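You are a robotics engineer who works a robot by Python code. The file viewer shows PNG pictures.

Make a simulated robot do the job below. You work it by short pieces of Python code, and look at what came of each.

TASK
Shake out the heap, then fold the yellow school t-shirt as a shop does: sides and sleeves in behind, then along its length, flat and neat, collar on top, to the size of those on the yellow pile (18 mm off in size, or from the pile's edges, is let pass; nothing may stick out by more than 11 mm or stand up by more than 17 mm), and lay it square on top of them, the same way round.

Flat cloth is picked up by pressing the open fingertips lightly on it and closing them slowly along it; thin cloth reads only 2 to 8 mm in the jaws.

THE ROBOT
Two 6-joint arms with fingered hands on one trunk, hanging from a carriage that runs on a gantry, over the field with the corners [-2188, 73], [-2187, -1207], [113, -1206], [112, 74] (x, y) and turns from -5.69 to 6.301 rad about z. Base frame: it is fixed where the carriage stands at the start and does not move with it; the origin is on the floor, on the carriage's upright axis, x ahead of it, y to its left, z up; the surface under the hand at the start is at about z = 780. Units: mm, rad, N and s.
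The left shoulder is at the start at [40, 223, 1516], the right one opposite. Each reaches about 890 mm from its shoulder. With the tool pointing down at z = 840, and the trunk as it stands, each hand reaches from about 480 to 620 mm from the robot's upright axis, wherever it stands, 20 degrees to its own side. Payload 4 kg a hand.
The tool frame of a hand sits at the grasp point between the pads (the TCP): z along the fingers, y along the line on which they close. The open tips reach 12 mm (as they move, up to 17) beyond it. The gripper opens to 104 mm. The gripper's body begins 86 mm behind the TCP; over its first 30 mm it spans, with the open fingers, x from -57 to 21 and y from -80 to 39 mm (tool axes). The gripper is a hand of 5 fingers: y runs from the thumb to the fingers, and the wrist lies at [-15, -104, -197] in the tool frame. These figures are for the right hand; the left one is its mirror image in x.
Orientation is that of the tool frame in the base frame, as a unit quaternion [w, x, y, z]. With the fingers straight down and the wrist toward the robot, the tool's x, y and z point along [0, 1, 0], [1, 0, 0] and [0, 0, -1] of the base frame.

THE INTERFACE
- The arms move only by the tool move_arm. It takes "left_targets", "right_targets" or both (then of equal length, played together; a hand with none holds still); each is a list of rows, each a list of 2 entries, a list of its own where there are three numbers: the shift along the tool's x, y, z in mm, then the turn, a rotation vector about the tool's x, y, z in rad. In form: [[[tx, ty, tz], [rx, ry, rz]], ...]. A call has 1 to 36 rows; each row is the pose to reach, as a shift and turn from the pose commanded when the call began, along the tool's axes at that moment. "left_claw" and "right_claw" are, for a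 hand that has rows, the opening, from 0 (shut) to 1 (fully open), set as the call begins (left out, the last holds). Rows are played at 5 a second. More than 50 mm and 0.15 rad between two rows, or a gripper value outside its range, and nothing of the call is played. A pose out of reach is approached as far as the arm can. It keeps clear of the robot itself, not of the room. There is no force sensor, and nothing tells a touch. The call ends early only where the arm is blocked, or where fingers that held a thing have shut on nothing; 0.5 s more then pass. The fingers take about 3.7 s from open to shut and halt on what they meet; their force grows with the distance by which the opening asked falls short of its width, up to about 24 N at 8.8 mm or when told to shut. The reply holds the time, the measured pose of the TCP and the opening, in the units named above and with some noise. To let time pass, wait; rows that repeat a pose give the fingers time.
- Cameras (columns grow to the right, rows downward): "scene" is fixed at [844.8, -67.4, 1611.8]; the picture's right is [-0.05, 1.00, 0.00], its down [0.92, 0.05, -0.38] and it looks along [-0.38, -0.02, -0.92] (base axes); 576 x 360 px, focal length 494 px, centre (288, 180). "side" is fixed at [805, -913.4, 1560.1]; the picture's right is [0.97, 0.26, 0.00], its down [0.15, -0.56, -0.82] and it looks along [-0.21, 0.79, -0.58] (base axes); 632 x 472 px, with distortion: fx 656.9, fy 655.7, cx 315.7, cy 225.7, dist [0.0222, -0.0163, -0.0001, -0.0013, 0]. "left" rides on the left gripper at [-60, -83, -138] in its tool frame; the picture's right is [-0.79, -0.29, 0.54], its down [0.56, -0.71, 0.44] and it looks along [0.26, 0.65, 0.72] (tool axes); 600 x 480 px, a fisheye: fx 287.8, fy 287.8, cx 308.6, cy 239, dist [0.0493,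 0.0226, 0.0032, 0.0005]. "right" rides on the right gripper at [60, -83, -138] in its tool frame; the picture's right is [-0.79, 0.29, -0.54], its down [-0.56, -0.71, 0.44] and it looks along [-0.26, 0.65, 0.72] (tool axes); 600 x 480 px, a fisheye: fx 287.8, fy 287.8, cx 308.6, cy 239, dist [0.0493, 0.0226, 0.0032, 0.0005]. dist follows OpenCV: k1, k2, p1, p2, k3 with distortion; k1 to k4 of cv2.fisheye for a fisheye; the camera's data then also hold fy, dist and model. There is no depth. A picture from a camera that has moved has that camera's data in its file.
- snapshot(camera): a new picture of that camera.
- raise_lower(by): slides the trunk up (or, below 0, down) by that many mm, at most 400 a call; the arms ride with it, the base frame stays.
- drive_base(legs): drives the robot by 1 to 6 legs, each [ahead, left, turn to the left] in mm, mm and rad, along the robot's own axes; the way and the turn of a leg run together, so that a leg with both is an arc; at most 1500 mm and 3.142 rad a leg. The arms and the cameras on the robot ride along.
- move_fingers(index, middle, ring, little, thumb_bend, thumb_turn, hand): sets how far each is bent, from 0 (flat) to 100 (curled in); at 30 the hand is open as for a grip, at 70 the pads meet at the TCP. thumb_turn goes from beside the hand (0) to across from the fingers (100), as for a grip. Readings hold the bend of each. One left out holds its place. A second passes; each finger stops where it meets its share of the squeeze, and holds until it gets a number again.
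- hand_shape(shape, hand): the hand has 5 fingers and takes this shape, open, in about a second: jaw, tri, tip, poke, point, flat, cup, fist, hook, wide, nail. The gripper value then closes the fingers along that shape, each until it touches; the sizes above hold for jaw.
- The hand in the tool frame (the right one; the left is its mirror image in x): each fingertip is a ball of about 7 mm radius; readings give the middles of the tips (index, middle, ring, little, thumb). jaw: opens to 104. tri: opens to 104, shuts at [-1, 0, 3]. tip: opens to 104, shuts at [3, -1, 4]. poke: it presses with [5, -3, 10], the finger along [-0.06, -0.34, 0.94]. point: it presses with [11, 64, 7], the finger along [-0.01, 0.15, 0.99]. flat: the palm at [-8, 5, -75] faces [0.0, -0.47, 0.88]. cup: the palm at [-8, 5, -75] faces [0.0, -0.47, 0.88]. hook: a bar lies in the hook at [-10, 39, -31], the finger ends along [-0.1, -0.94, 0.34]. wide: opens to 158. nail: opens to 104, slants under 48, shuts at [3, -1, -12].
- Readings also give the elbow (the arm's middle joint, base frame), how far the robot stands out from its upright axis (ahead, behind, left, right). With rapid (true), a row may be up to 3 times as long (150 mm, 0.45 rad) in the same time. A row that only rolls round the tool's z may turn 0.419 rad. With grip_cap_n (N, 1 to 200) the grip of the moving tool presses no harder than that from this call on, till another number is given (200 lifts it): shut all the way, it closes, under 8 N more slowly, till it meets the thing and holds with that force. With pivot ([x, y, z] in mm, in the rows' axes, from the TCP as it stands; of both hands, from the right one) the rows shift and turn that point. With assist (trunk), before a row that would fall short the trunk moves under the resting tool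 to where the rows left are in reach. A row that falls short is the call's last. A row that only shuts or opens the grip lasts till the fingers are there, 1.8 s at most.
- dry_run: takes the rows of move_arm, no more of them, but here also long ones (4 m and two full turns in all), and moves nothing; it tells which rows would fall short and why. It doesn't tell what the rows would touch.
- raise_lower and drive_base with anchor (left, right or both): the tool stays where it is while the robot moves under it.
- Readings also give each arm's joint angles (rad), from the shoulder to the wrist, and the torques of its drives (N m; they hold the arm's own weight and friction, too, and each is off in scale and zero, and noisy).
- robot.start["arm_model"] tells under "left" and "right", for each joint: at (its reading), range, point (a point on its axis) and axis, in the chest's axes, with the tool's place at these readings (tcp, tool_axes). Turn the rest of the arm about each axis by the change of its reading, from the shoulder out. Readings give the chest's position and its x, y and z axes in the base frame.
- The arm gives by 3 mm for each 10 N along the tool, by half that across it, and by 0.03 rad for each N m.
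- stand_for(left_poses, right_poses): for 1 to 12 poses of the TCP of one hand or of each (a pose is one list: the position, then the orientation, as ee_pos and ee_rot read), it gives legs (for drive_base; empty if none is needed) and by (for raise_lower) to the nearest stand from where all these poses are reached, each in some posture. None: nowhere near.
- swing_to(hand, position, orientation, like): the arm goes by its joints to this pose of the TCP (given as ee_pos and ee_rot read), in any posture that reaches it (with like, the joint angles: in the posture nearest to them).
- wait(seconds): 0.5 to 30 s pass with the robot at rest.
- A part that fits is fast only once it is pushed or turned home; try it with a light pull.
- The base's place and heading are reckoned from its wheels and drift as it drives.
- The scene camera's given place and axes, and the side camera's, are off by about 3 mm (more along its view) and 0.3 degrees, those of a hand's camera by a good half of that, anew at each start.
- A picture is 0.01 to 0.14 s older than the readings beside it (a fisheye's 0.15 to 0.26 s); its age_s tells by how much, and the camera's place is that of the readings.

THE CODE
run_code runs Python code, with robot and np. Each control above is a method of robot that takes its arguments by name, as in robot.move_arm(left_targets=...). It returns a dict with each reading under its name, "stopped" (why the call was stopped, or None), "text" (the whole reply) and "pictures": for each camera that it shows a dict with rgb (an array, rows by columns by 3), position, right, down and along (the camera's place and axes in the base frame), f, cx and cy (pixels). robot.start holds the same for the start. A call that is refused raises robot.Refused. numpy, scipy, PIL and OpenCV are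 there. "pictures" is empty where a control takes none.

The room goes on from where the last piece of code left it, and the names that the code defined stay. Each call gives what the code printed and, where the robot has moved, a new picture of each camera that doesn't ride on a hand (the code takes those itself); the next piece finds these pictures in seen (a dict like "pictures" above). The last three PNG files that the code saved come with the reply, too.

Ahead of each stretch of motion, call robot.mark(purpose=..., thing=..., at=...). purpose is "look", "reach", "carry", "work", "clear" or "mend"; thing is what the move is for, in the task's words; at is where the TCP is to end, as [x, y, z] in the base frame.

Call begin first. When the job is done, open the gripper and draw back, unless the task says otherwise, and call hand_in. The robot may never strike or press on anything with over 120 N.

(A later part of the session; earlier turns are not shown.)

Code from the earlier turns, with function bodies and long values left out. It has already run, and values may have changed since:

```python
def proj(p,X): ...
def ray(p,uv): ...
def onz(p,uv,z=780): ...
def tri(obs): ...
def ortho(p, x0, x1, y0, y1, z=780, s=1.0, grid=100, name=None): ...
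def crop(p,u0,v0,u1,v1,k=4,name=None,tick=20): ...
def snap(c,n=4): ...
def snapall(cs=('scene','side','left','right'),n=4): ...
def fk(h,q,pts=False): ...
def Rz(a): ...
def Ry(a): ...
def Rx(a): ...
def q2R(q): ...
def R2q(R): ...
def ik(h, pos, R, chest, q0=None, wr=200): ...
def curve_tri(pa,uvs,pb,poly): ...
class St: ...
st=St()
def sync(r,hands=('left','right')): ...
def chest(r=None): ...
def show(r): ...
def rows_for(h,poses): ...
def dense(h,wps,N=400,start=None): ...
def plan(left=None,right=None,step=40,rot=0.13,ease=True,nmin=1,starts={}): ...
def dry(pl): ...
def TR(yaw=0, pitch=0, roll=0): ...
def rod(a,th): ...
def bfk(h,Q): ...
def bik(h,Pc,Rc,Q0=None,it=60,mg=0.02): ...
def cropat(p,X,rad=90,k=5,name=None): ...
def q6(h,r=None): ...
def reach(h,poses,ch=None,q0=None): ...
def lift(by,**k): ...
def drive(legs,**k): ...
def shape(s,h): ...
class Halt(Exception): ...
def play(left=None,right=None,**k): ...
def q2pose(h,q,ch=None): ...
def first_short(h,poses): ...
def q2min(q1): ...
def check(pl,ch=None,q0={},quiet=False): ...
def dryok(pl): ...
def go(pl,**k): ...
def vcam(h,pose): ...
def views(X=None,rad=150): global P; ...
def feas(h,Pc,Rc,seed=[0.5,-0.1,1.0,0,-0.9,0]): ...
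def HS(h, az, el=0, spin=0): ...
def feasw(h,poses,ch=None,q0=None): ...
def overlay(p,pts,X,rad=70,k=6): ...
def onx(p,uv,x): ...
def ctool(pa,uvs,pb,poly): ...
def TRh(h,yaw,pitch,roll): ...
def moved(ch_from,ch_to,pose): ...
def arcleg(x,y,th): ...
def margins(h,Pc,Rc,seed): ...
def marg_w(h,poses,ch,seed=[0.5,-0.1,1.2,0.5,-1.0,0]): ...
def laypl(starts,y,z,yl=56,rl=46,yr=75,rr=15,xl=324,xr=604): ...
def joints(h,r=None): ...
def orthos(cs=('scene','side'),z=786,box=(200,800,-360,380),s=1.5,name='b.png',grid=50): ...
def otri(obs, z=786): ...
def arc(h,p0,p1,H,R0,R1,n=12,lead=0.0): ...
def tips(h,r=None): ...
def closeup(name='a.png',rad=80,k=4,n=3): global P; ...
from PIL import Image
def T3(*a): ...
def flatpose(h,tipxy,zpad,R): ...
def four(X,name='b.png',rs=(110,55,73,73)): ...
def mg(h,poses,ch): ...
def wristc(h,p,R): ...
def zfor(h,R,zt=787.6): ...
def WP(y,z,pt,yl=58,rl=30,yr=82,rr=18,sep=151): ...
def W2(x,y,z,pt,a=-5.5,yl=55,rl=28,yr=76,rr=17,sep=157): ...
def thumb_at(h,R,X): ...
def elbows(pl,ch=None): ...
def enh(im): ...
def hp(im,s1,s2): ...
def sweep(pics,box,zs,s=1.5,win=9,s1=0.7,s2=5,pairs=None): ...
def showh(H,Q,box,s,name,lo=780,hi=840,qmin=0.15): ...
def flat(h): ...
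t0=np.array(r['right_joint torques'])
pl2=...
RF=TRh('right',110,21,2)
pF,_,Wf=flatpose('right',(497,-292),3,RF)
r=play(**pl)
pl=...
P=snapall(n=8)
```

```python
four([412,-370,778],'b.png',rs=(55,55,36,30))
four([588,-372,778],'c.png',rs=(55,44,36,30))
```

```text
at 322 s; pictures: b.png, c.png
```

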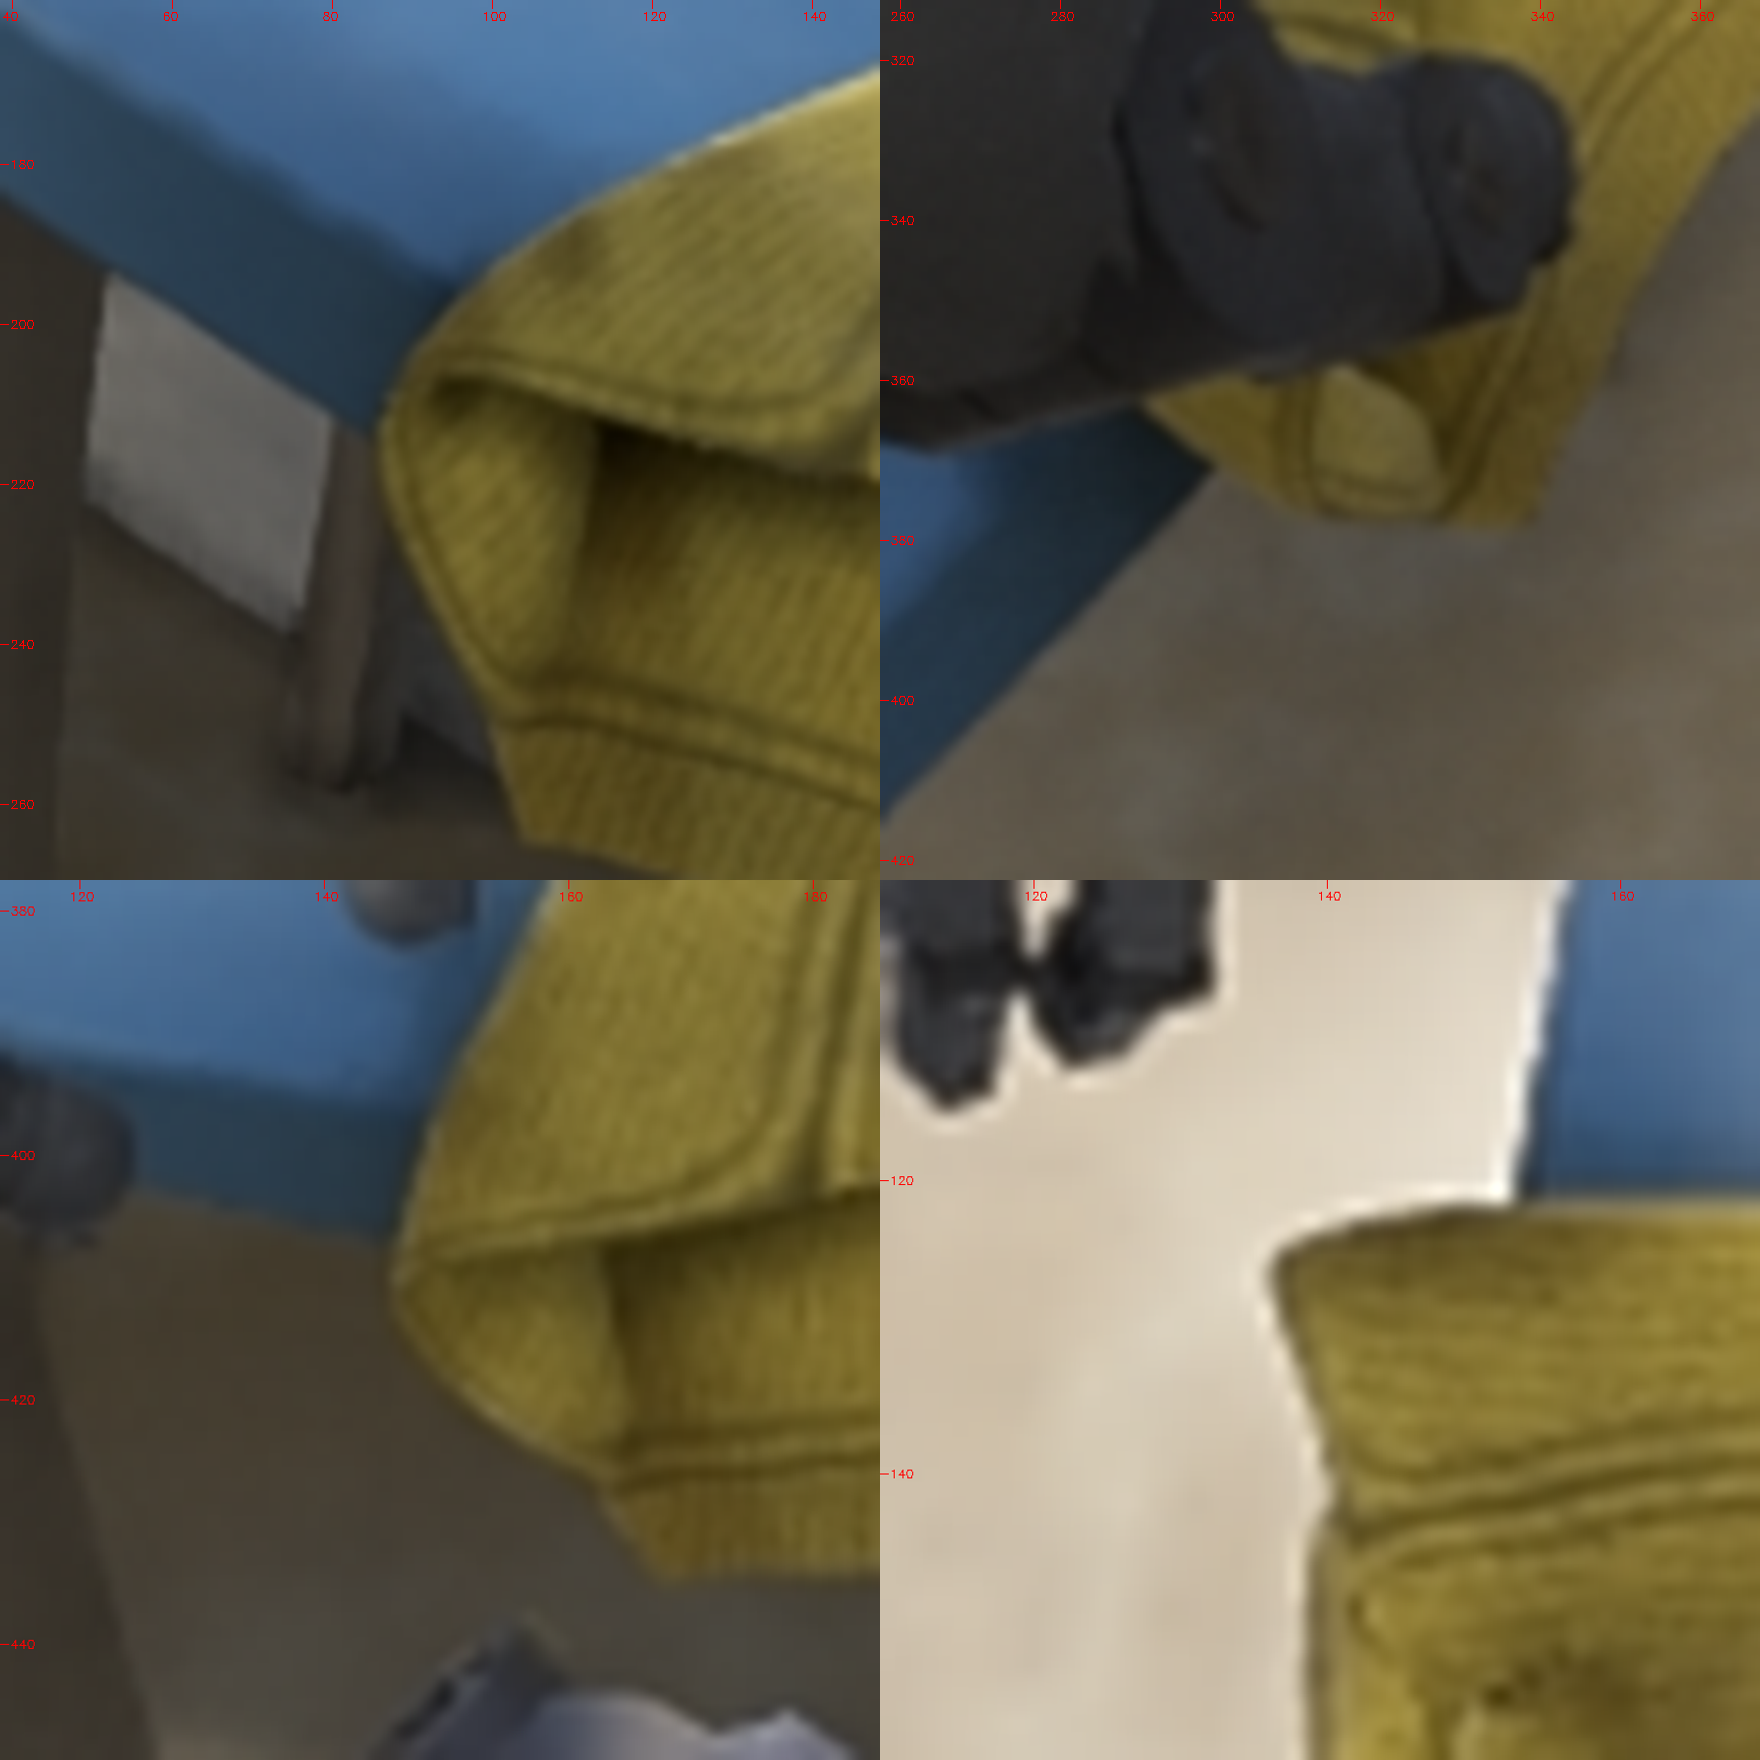

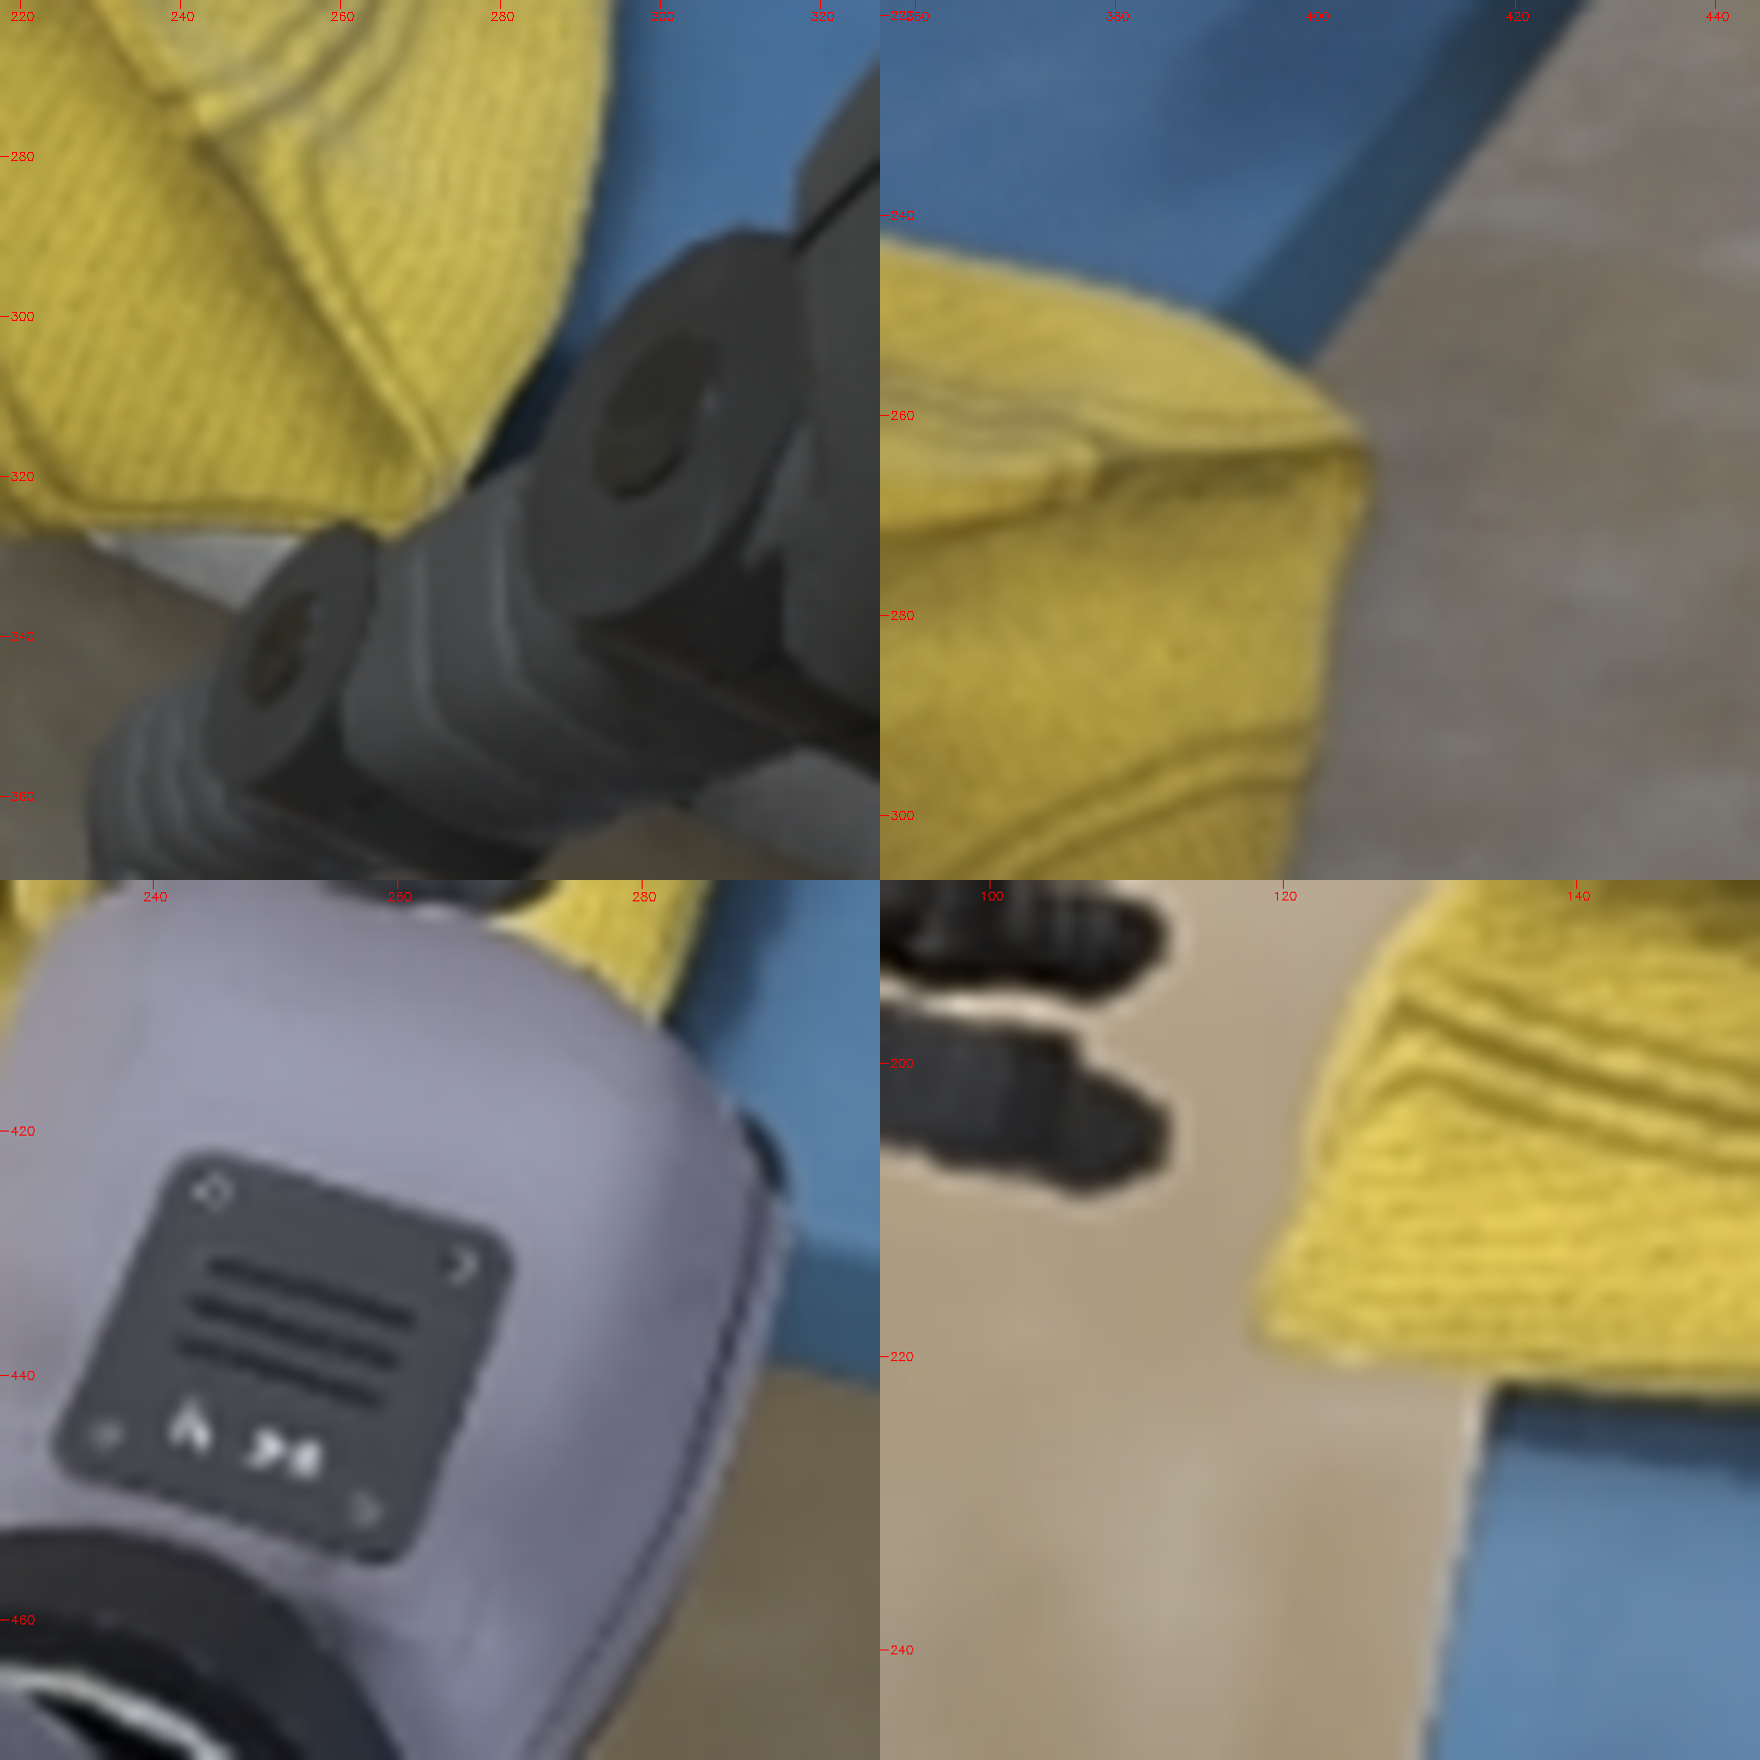

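```python
print('near corner top',T3(('right',93,205),('side',146.5,408),('scene',136,126)))
print('near corner side',T3(('right',86,215),('side',146,413),('left',310,375)))
print('near collar/shoulder',T3(('right',101,250),('side',162.5,428),('left',329,377)))
print('near tip',T3(('right',104,265),('side',167,435),('left',339,378.5)))
print('near armhole top',T3(('right',146,219),('side',180,404),('scene',141,145)))
print('far corner',T3(('right',274,321),('left',405,263),('scene',119,218)))
print('far collar/shoulder',T3(('right',226,327),('left',399,296)))
print('far armhole top',T3(('right',242,279),('left',377,264),('scene',128,196)))
for c,uv in (('scene',(153,118)),('scene',(134,226)),('side',(135,394)),('right',(60,178)),('left',(402,238))): print(c,onz(P[c],uv,780.6).round(1))
print('hem',[onz(P['scene'],proj(P['scene'],[x,y,792]),z).round() for x,y,z in ((500,84,783),)],[onz(P['side'],proj(P['side'],[500,83,792]),783).round()])
```

```text
near corner top (array([ 410.7, -373.9,  792.3]), [2.7, 3.3, 1.1])
near corner side (array([ 405.2, -371. ,  776.9]), [2.4, 2.6, 0.8])
near collar/shoulder (array([ 426.6, -370. ,  749.8]), [1.4, 1.8, 0.5])
near tip (array([ 434.7, -374. ,  740.5]), [1.8, 2.2, 0.6])
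near armhole top (array([ 453.6, -356.6,  795.6]), [2.6, 2.4, 1.9])
far corner (array([ 588.7, -378. ,  779.4]), [0.8, 1.3, 0.9])
far collar/shoulder (array([ 557.4, -381. ,  752.4]), [0.6, 0.6])
far armhole top (array([ 550.9, -362.6,  794.6]), [3.0, 4.2, 2.3])
scene [ 386.  -349.7  780.6]
scene [ 602.2 -349.6  780.6]
side [ 373.6 -342.4  780.6]
right [ 353.8 -354.8  780.6]
left [ 647.9 -349.2  780.6]
hem [array([496.,  86., 783.])] [array([496.,  95., 783.])]
at 322 s; pictures: none, as the robot has not moved
```

```python
ch=chest(); print(ch)
for dy,dz in [(0,0),(-25,0),(-50,0)]:
  c=(ch[0],ch[1]+dy,ch[2]+dz,ch[3]); print(c)
  for pt in (50,60,70):
    oL=[];oR=[]
    for yw in (50,58,66,74):
        for rl in (10,20,30,40):
            oL.append((round(float(mg('left',[((417,-357,785),TRh('left',yw,pt,rl)),((408,-380,775),TRh('left',yw,pt,rl))],c).min()),2),yw,rl))
    for yw in (72,80,88,96):
        for rl in (-10,0,10,20):
            oR.append((round(float(mg('right',[((582,-359,785),TRh('right',yw,pt,rl)),((586,-385,775),TRh('right',yw,pt,rl))],c).min()),2),yw,rl))
    print(' ',pt,'L',[o for o in sorted(oL)[::-1] if o[0]>0][:8]); print('     R',[o for o in sorted(oR)[::-1] if o[0]>0][:6])
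```

```text
(108.3, -955.5, 1105.2, 0.8539700497273326)
(108.3, -955.5, 1105.2, 0.8539700497273326)
  50 L [(0.35, 50, 40), (0.31, 50, 30), (0.25, 58, 40), (0.21, 58, 30), (0.16, 50, 20), (0.15, 66, 40)]
     R [(0.48, 96, 0), (0.44, 88, 10), (0.38, 80, 20), (0.36, 72, 20), (0.31, 80, 10), (0.26, 88, 0)]
  60 L [(0.32, 50, 40), (0.19, 50, 30), (0.17, 58, 40), (0.11, 50, 20), (0.08, 58, 30), (0.05, 66, 40), (0.02, 66, 10)]
     R [(0.4, 72, 20), (0.38, 88, 0), (0.38, 80, 10), (0.37, 96, -10), (0.24, 96, 0), (0.22, 72, 10)]
  70 L [(0.45, 50, 40), (0.3, 58, 40), (0.26, 50, 30), (0.19, 66, 40), (0.13, 58, 30), (0.11, 74, 10), (0.09, 66, 30), (0.09, 50, 20)]
     R [(0.32, 88, -10), (0.31, 80, 0), (0.28, 80, -10), (0.28, 72, 0), (0.25, 72, 10)]
(108.3, -980.5, 1105.2, 0.8539700497273326)
  50 L [(0.35, 50, 40), (0.29, 50, 30), (0.25, 50, 20), (0.24, 58, 40), (0.2, 58, 30), (0.13, 66, 40), (0.04, 66, 30), (0.01, 74, 40)]
     R [(0.33, 88, 0), (0.32, 96, -10), (0.32, 80, 10), (0.32, 72, 20), (0.1, 72, 10), (0.06, 80, 0)]
  60 L [(0.34, 50, 40), (0.19, 50, 30), (0.18, 58, 40), (0.09, 50, 20), (0.08, 74, 10), (0.07, 58, 30), (0.05, 74, 40), (0.04, 66, 40)]
     R [(0.22, 72, 10), (0.21, 88, -10), (0.21, 80, 0), (0.19, 96, -10), (0.12, 88, 0), (0.05, 80, -10)]
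  70 L [(0.49, 50, 40), (0.34, 58, 40), (0.29, 50, 30), (0.24, 74, 10), (0.22, 66, 40), (0.17, 74, 40), (0.16, 58, 30), (0.14, 66, 30)]
     R []
(108.3, -1005.5, 1105.2, 0.8539700497273326)
  50 L [(0.36, 50, 40), (0.28, 50, 30), (0.23, 58, 40), (0.23, 50, 20), (0.18, 58, 30), (0.13, 58, 20), (0.13, 50, 10), (0.12, 66, 40)]
     R [(0.12, 72, 10), (0.11, 88, -10), (0.11, 80, 0)]
  60 L [(0.37, 50, 40), (0.2, 58, 40), (0.2, 50, 30), (0.18, 74, 10), (0.08, 50, 20), (0.07, 74, 40), (0.06, 58, 30), (0.05, 66, 40)]
     R []
  70 L [(0.49, 50, 40), (0.38, 58, 40), (0.33, 50, 30), (0.29, 74, 40), (0.27, 74, 10), (0.26, 66, 40), (0.24, 66, 30), (0.2, 58, 30)]
     R []
at 322 s; pictures: none, as the robot has not moved
```

```python
def handpts(h,p,R):
    F=np.array([[26,-8,-55],[42,-10,-62],[28,8,-38],[44,6,-48],[30,28,-48],[48,22,-56],[57,10,-95],[57,-10,-110]],float)
    if h=='right':F[:,0]*=-1
    return F@R.T+p
for yw,pt,rl in [(52,50,30),(52,55,30),(54,55,28),(52,60,30),(52,65,36)]:
    R=TRh('left',yw,pt,rl); W=handpts('left',np.array([418,-357,786]),R); print(yw,pt,rl,R[:,1].round(2),R[:,2].round(2),W.round().astype(int).tolist())
R=TRh('right',78,58,10); print(R[:,1].round(2),R[:,2].round(2),handpts('right',np.array([582,-358,786]),R).round().tolist())
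```

```text
52 50 30 [0.4  0.51 0.77] [ 0.8   0.21 -0.56] [[359, -351, 802], [346, -340, 799], [378, -338, 804], [362, -328, 803], [377, -328, 825], [360, -318, 819], [320, -325, 828], [300, -338, 821]]
52 55 30 [0.35 0.45 0.82] [ 0.83  0.25 -0.5 ] [[358, -352, 799], [345, -341, 797], [377, -339, 803], [361, -329, 802], [375, -331, 824], [359, -320, 818], [318, -328, 825], [299, -340, 816]]
54 55 28 [0.34 0.46 0.82] [ 0.8   0.31 -0.51] [[358, -356, 800], [344, -346, 798], [376, -342, 804], [360, -333, 803], [374, -334, 825], [357, -324, 819], [317, -334, 827], [298, -348, 818]]
52 60 30 [0.31 0.39 0.87] [ 0.86  0.28 -0.43] [[358, -353, 796], [344, -342, 794], [376, -340, 802], [360, -330, 801], [373, -333, 824], [357, -322, 817], [316, -330, 822], [297, -342, 811]]
52 65 36 [0.26 0.33 0.91] [ 0.91  0.22 -0.34] [[358, -348, 791], [346, -335, 788], [377, -337, 799], [362, -325, 797], [372, -331, 820], [358, -318, 813], [316, -322, 813], [297, -332, 800]]
[0.11 0.52 0.85] [ 0.    0.85 -0.52] [[607.0, -411.0, 806.0], [622.0, -419.0, 806.0], [611.0, -388.0, 810.0], [626.0, -399.0, 812.0], [615.0, -386.0, 832.0], [632.0, -397.0, 829.0], [639.0, -437.0, 839.0], [637.0, -460.0, 830.0]]
at 322 s; pictures: none, as the robot has not moved
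```

```python
RL=TRh('left',52,55,30); RR=TRh('right',78,58,10)
pL=np.array([418,-346.5,784.5]); pR=np.array([583.5,-344.5,784.5])
pl=plan(left=[((392,-378,815),TRh('left',52,45,30)),((392,-356,786),RL),(pL,RL)],right=[((588,-410,800),TRh('right',81,48,9)),((587,-382,782),RR),(pR,RR)],step=20)
check(pl); elbows(pl); print(dryok(pl))
```

```text
left n 8 maxerr 0.0  body 0.09@0 lim 0.29 |q5| 0.41 dq 0.22 elb y<-692 z>769 wr y<-430 z>793 end [ 0.22  0.04  1.67  1.08 -0.41 -0.68]
right n 8 maxerr 0.0  body 0.07@2 lim 0.16 |q5| 0.52 dq 0.24 elb y<-834 z>839 wr y<-568 z>795 end [ 0.79 -0.18  0.77  1.63 -0.52 -1.64]
left elbow [[86, -702, 790], [59, -713, 779], [36, -721, 772], [20, -719, 769], [7, -709, 769], [1, -698, 771], [16, -693, 774], [24, -692, 776]]
right elbow [[400, -835, 874], [392, -849, 857], [387, -862, 844], [387, -868, 839], [396, -867, 843], [409, -857, 857], [421, -842, 876], [428, -834, 889]]
True
at 322 s; pictures: scene, side
```

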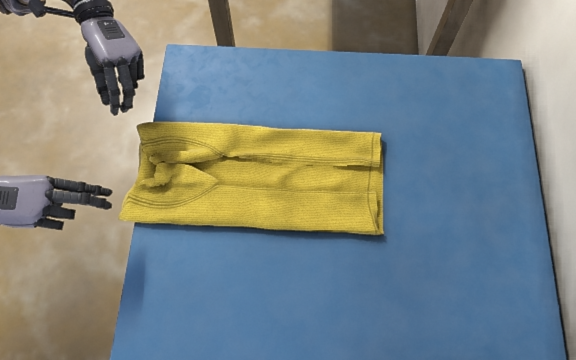

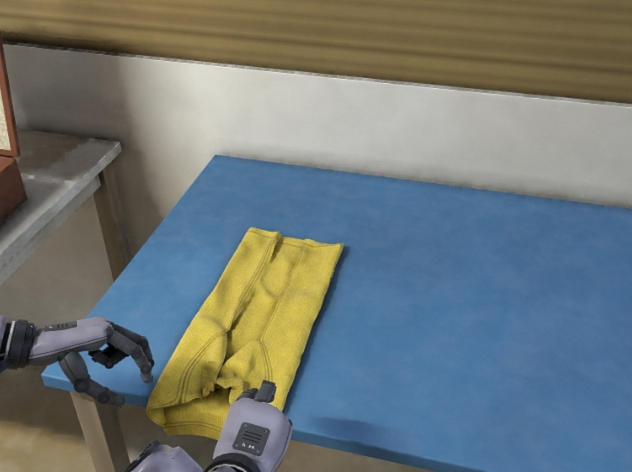

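```python
play(**pl,lc=0.52,rc=0.52,grip_cap_n=12)
print(tips('left'),tips('right'))
P=snapall(n=4)
four([414,-362,775],'b.png',rs=(55,80,44,36))
four([583,-362,775],'c.png',rs=(80,50,44,36))
```

```text
t 324.2 stopped None chest [ 108.1   -955.6   1105.2      0.854]
  left [ 418.  -347.6  783.6] err [ 0.  -1.1 -0.9] rot err 0.007 w 54.0 q [ 0.22  0.04  0.    1.67  1.08 -0.41 -0.67] elb [25.0, -693.0, 776.0]
  right [ 583.3 -345.9  783.6] err [-0.2 -1.4 -0.9] rot err 0.004 w 54.3 q [ 0.78 -0.18  0.    0.78  1.62 -0.52 -1.63] elb [426.0, -835.0, 887.0]
[[ 437.  -339.1  812. ]
 [ 428.8 -322.6  805.7]
 [ 408.4 -363.4  753.1]] [[ 578.5 -325.2  810.8]
 [ 597.1 -325.1  808.7]
 [ 579.1 -361.   753. ]]
at 324 s; pictures: scene, side, b.png, c.png
```

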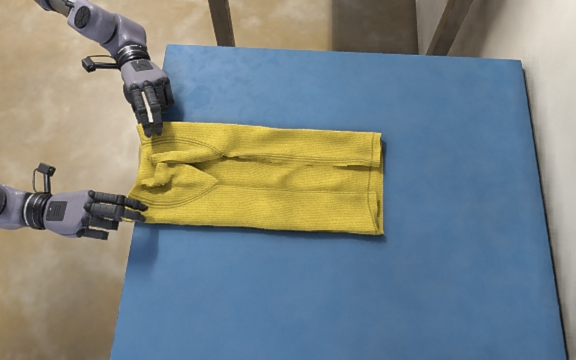

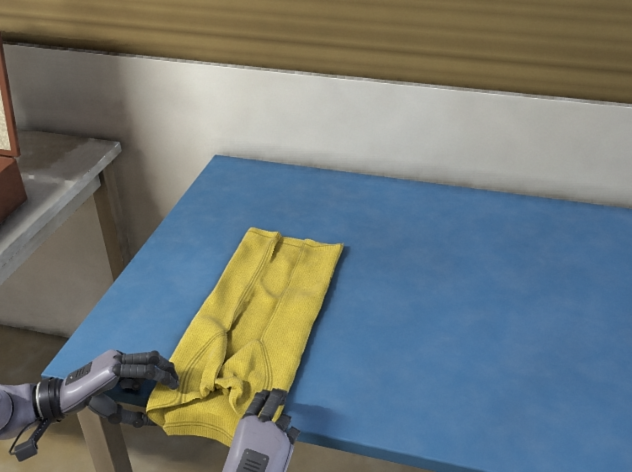

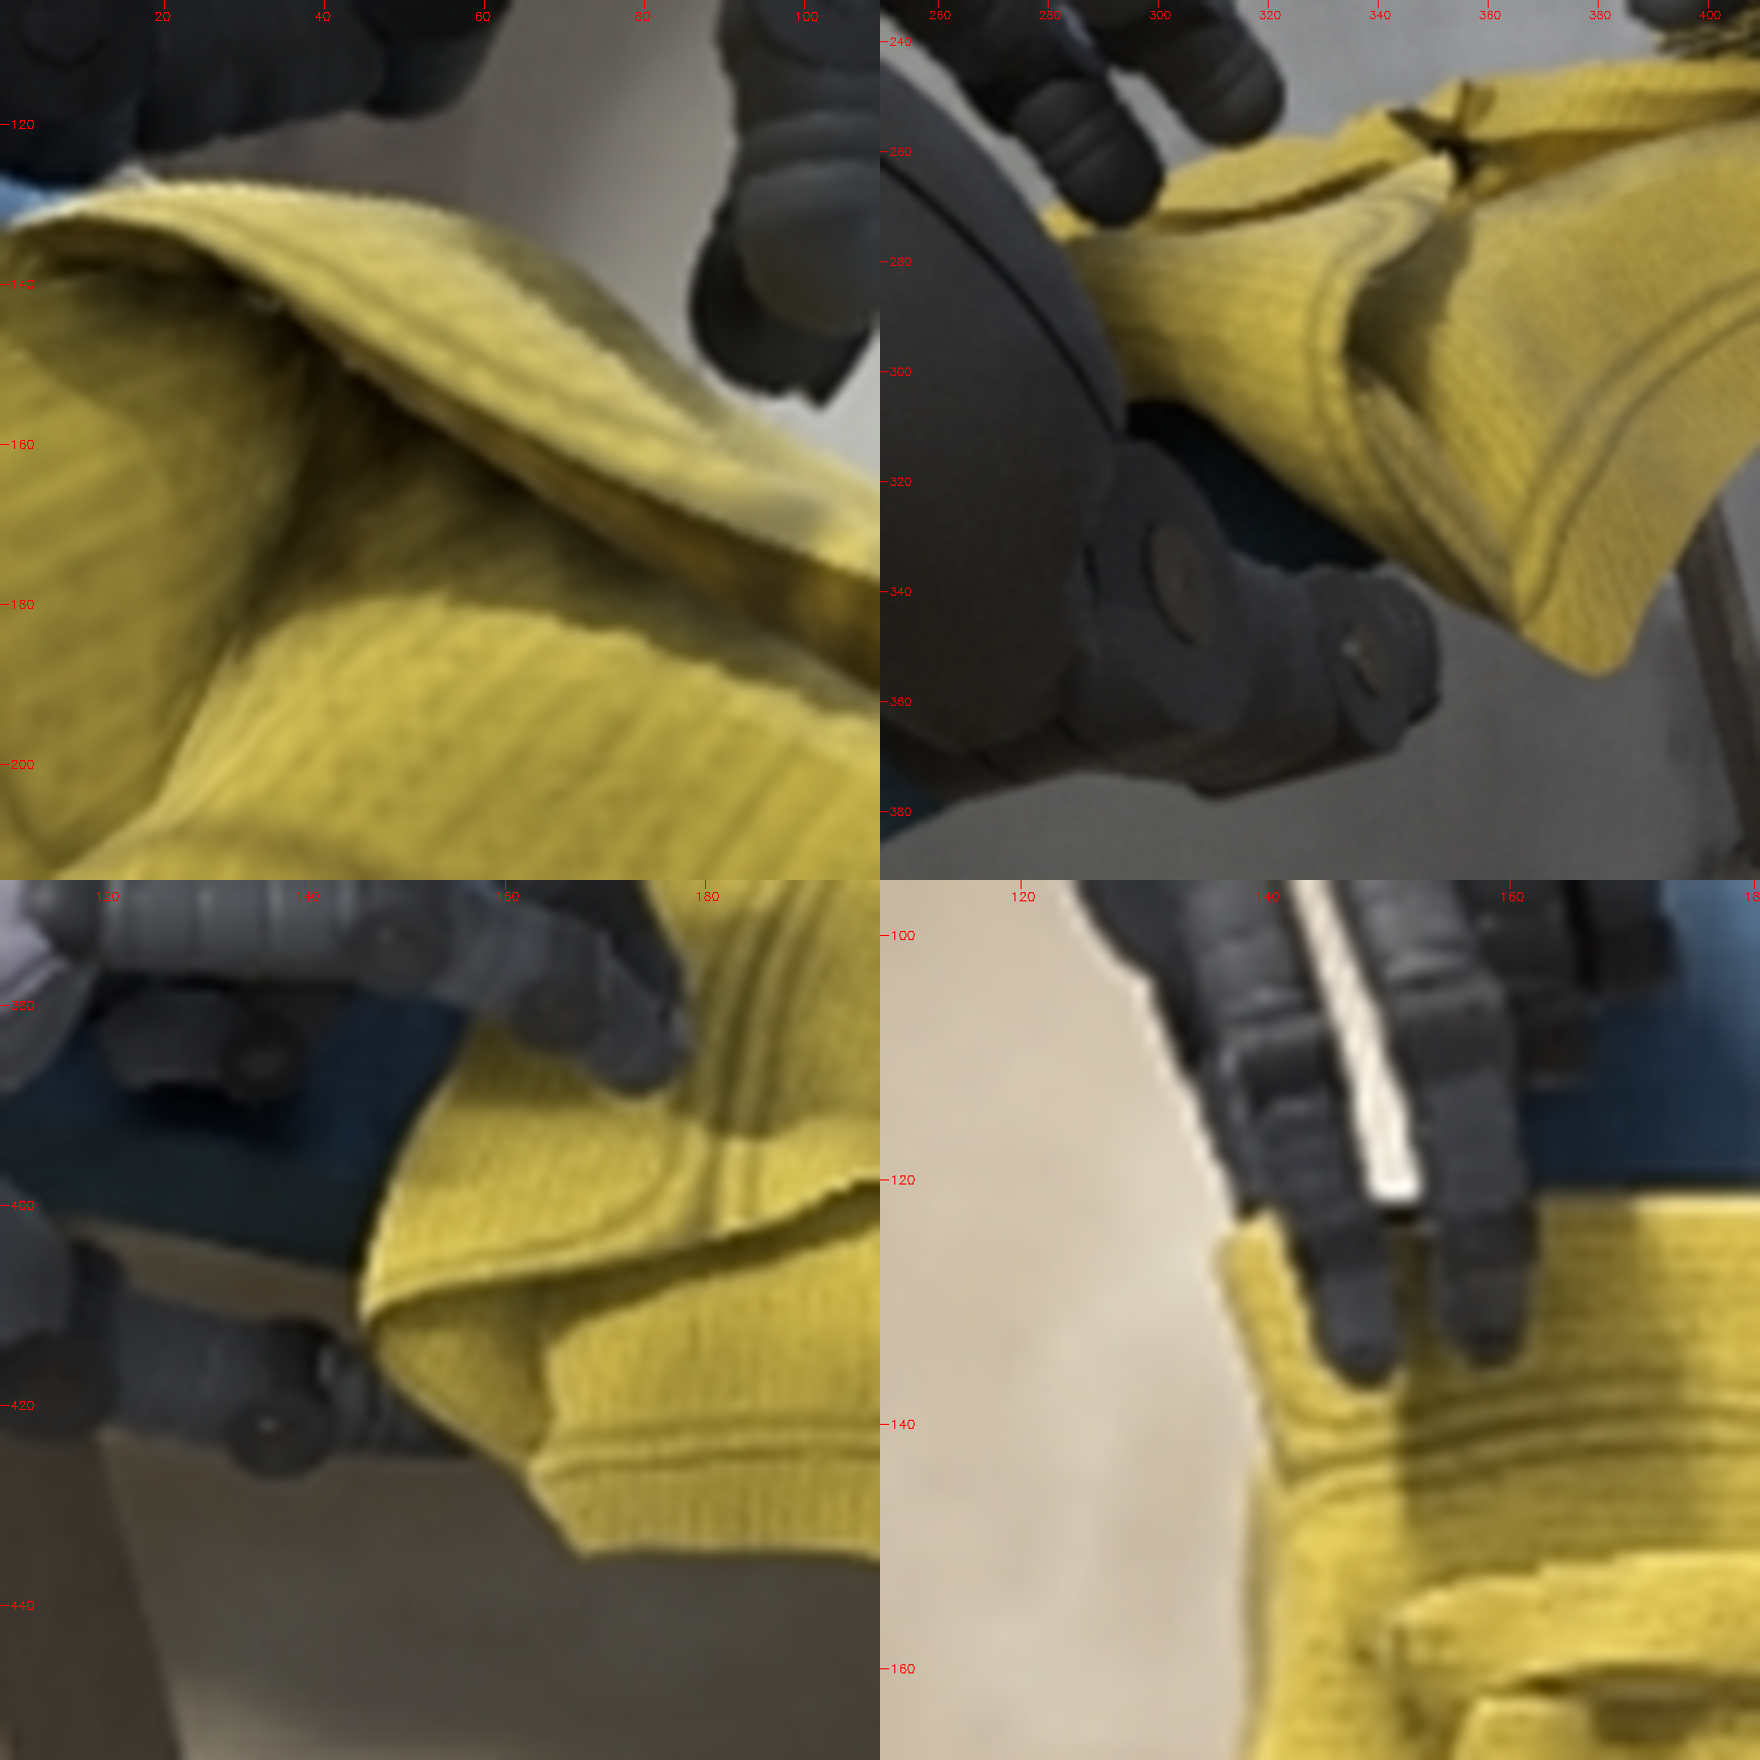

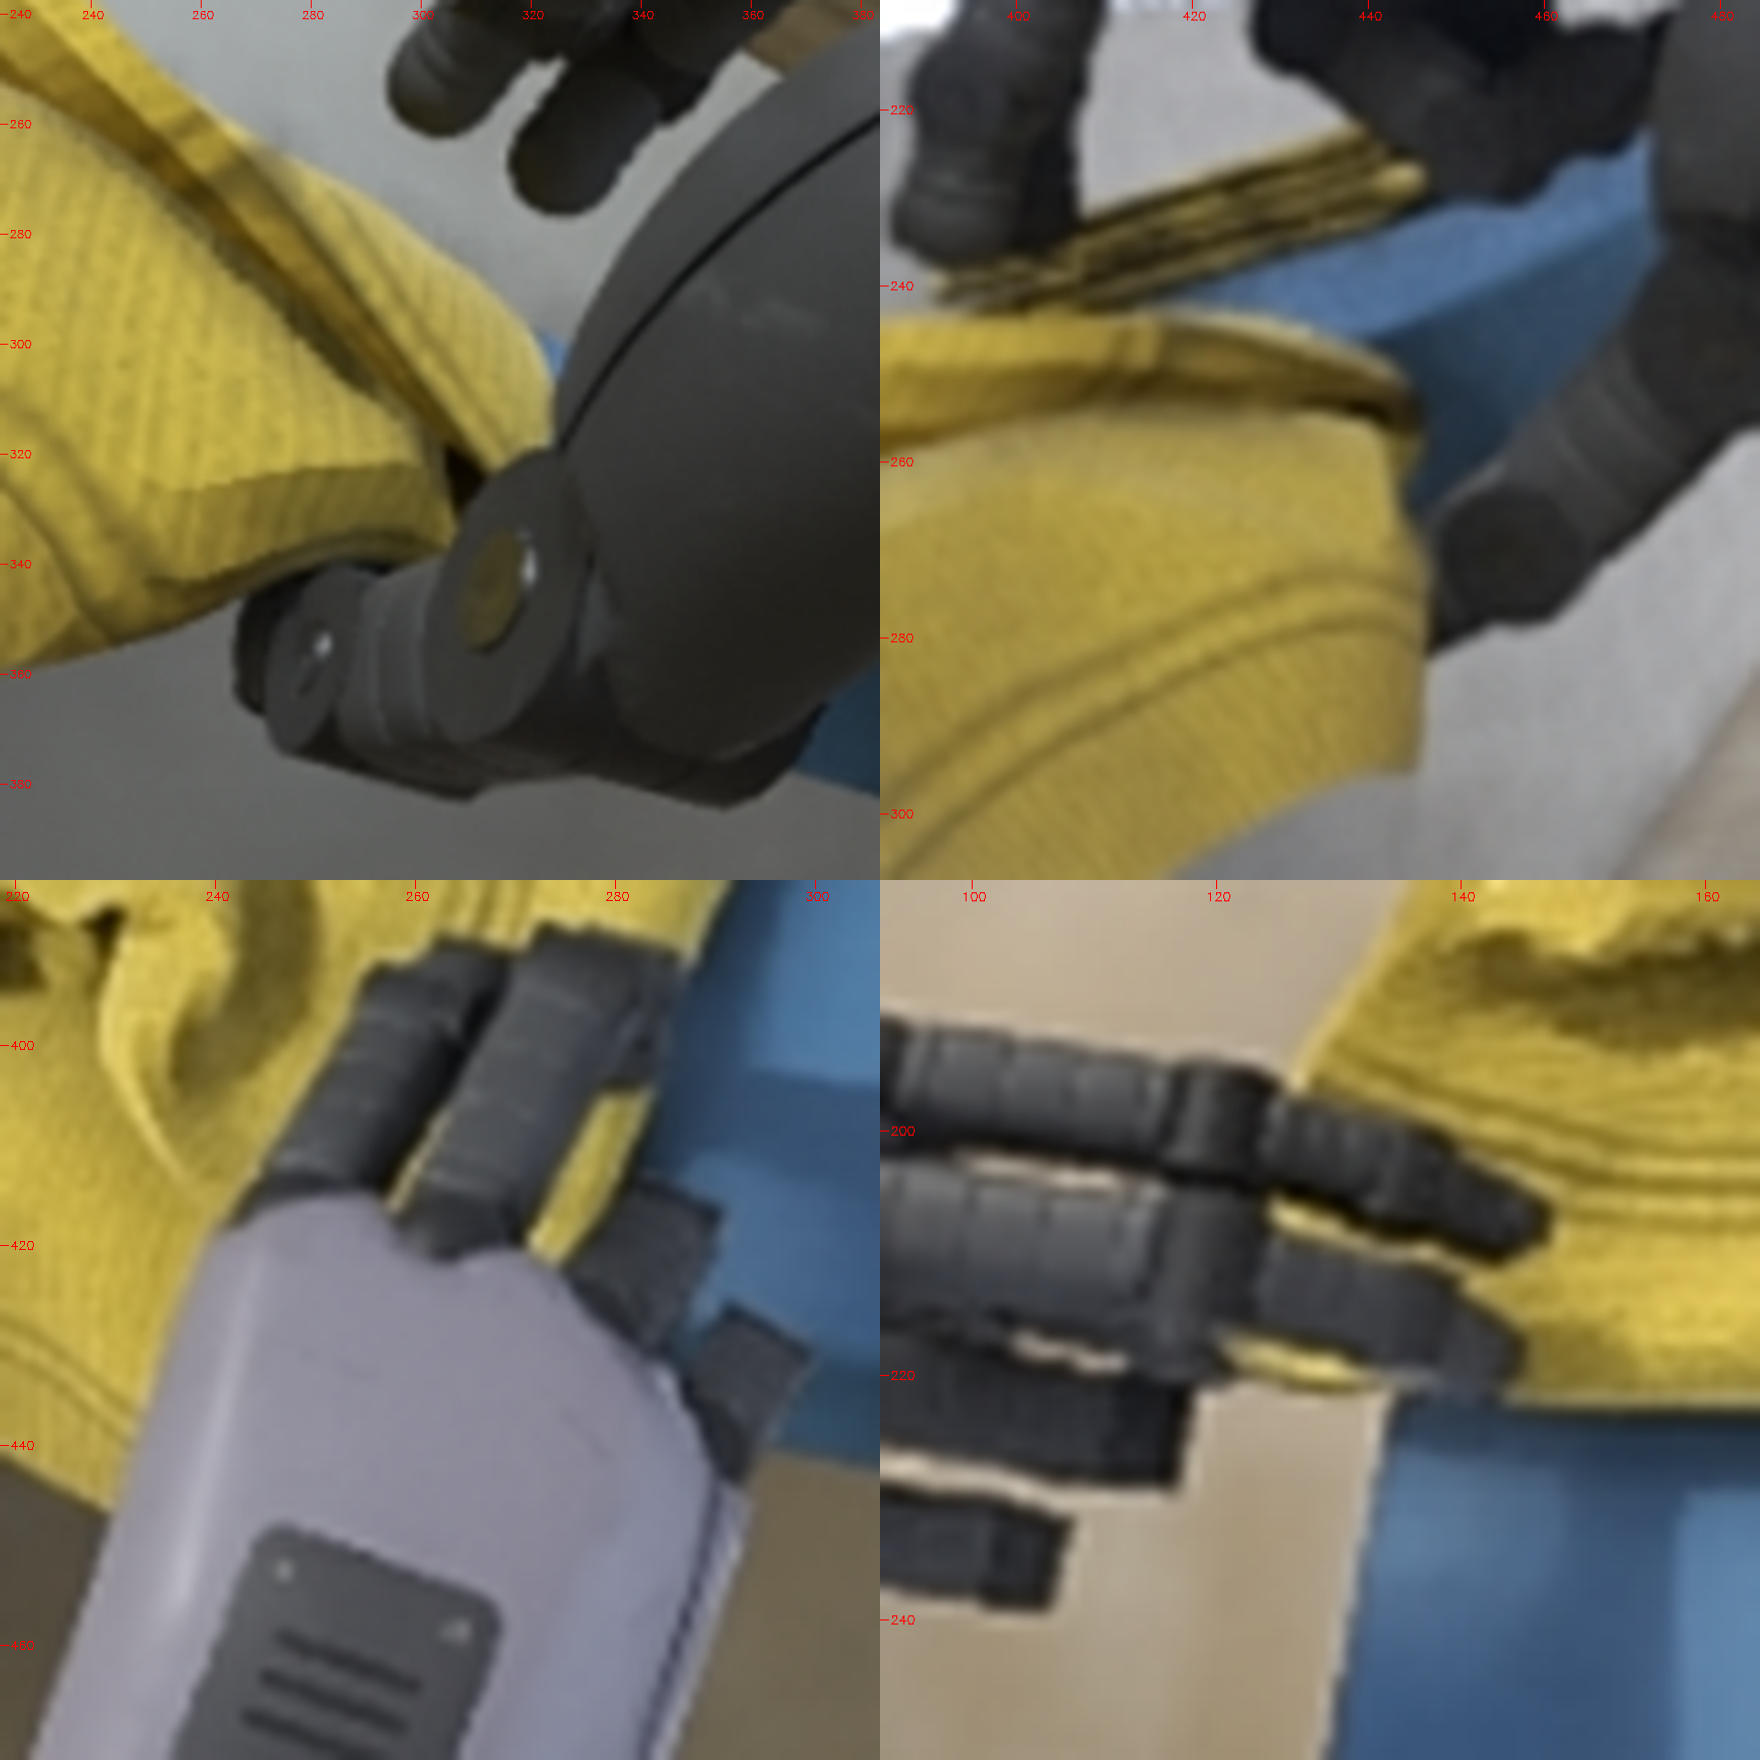

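```python
n=10
cl={'left':[(pL+np.array([1,-9.5,6.5])*min(1,(i+1)/9),RL) for i in range(n)],'right':[(pR+np.array([-2,-12.5,5.5])*min(1,(i+1)/9),RR) for i in range(n)]}
play(**cl,lc=0,rc=0)
P=views()
four([418,-358,788],'b.png',rs=(55,80,44,36))
four([581,-358,788],'c.png',rs=(80,50,44,36))
```

```text
t 326.9 stopped None chest [ 108.5   -955.1   1105.3      0.854]
  left [ 419.6 -356.7  791.4] err [ 0.6 -0.7  0.4] rot err 0.004 w 0.0 q [ 0.2   0.01  0.    1.72  1.02 -0.42 -0.63] elb [28.0, -703.0, 774.0]
  right [ 581.8 -357.5  790. ] err [ 0.3 -0.5  0. ] rot err 0.002 w 0.0 q [ 0.7  -0.2   0.    0.95  1.46 -0.53 -1.46] elb [411.0, -845.0, 868.0]
at 327 s; pictures: scene, side, a.png, b.png, c.png
```

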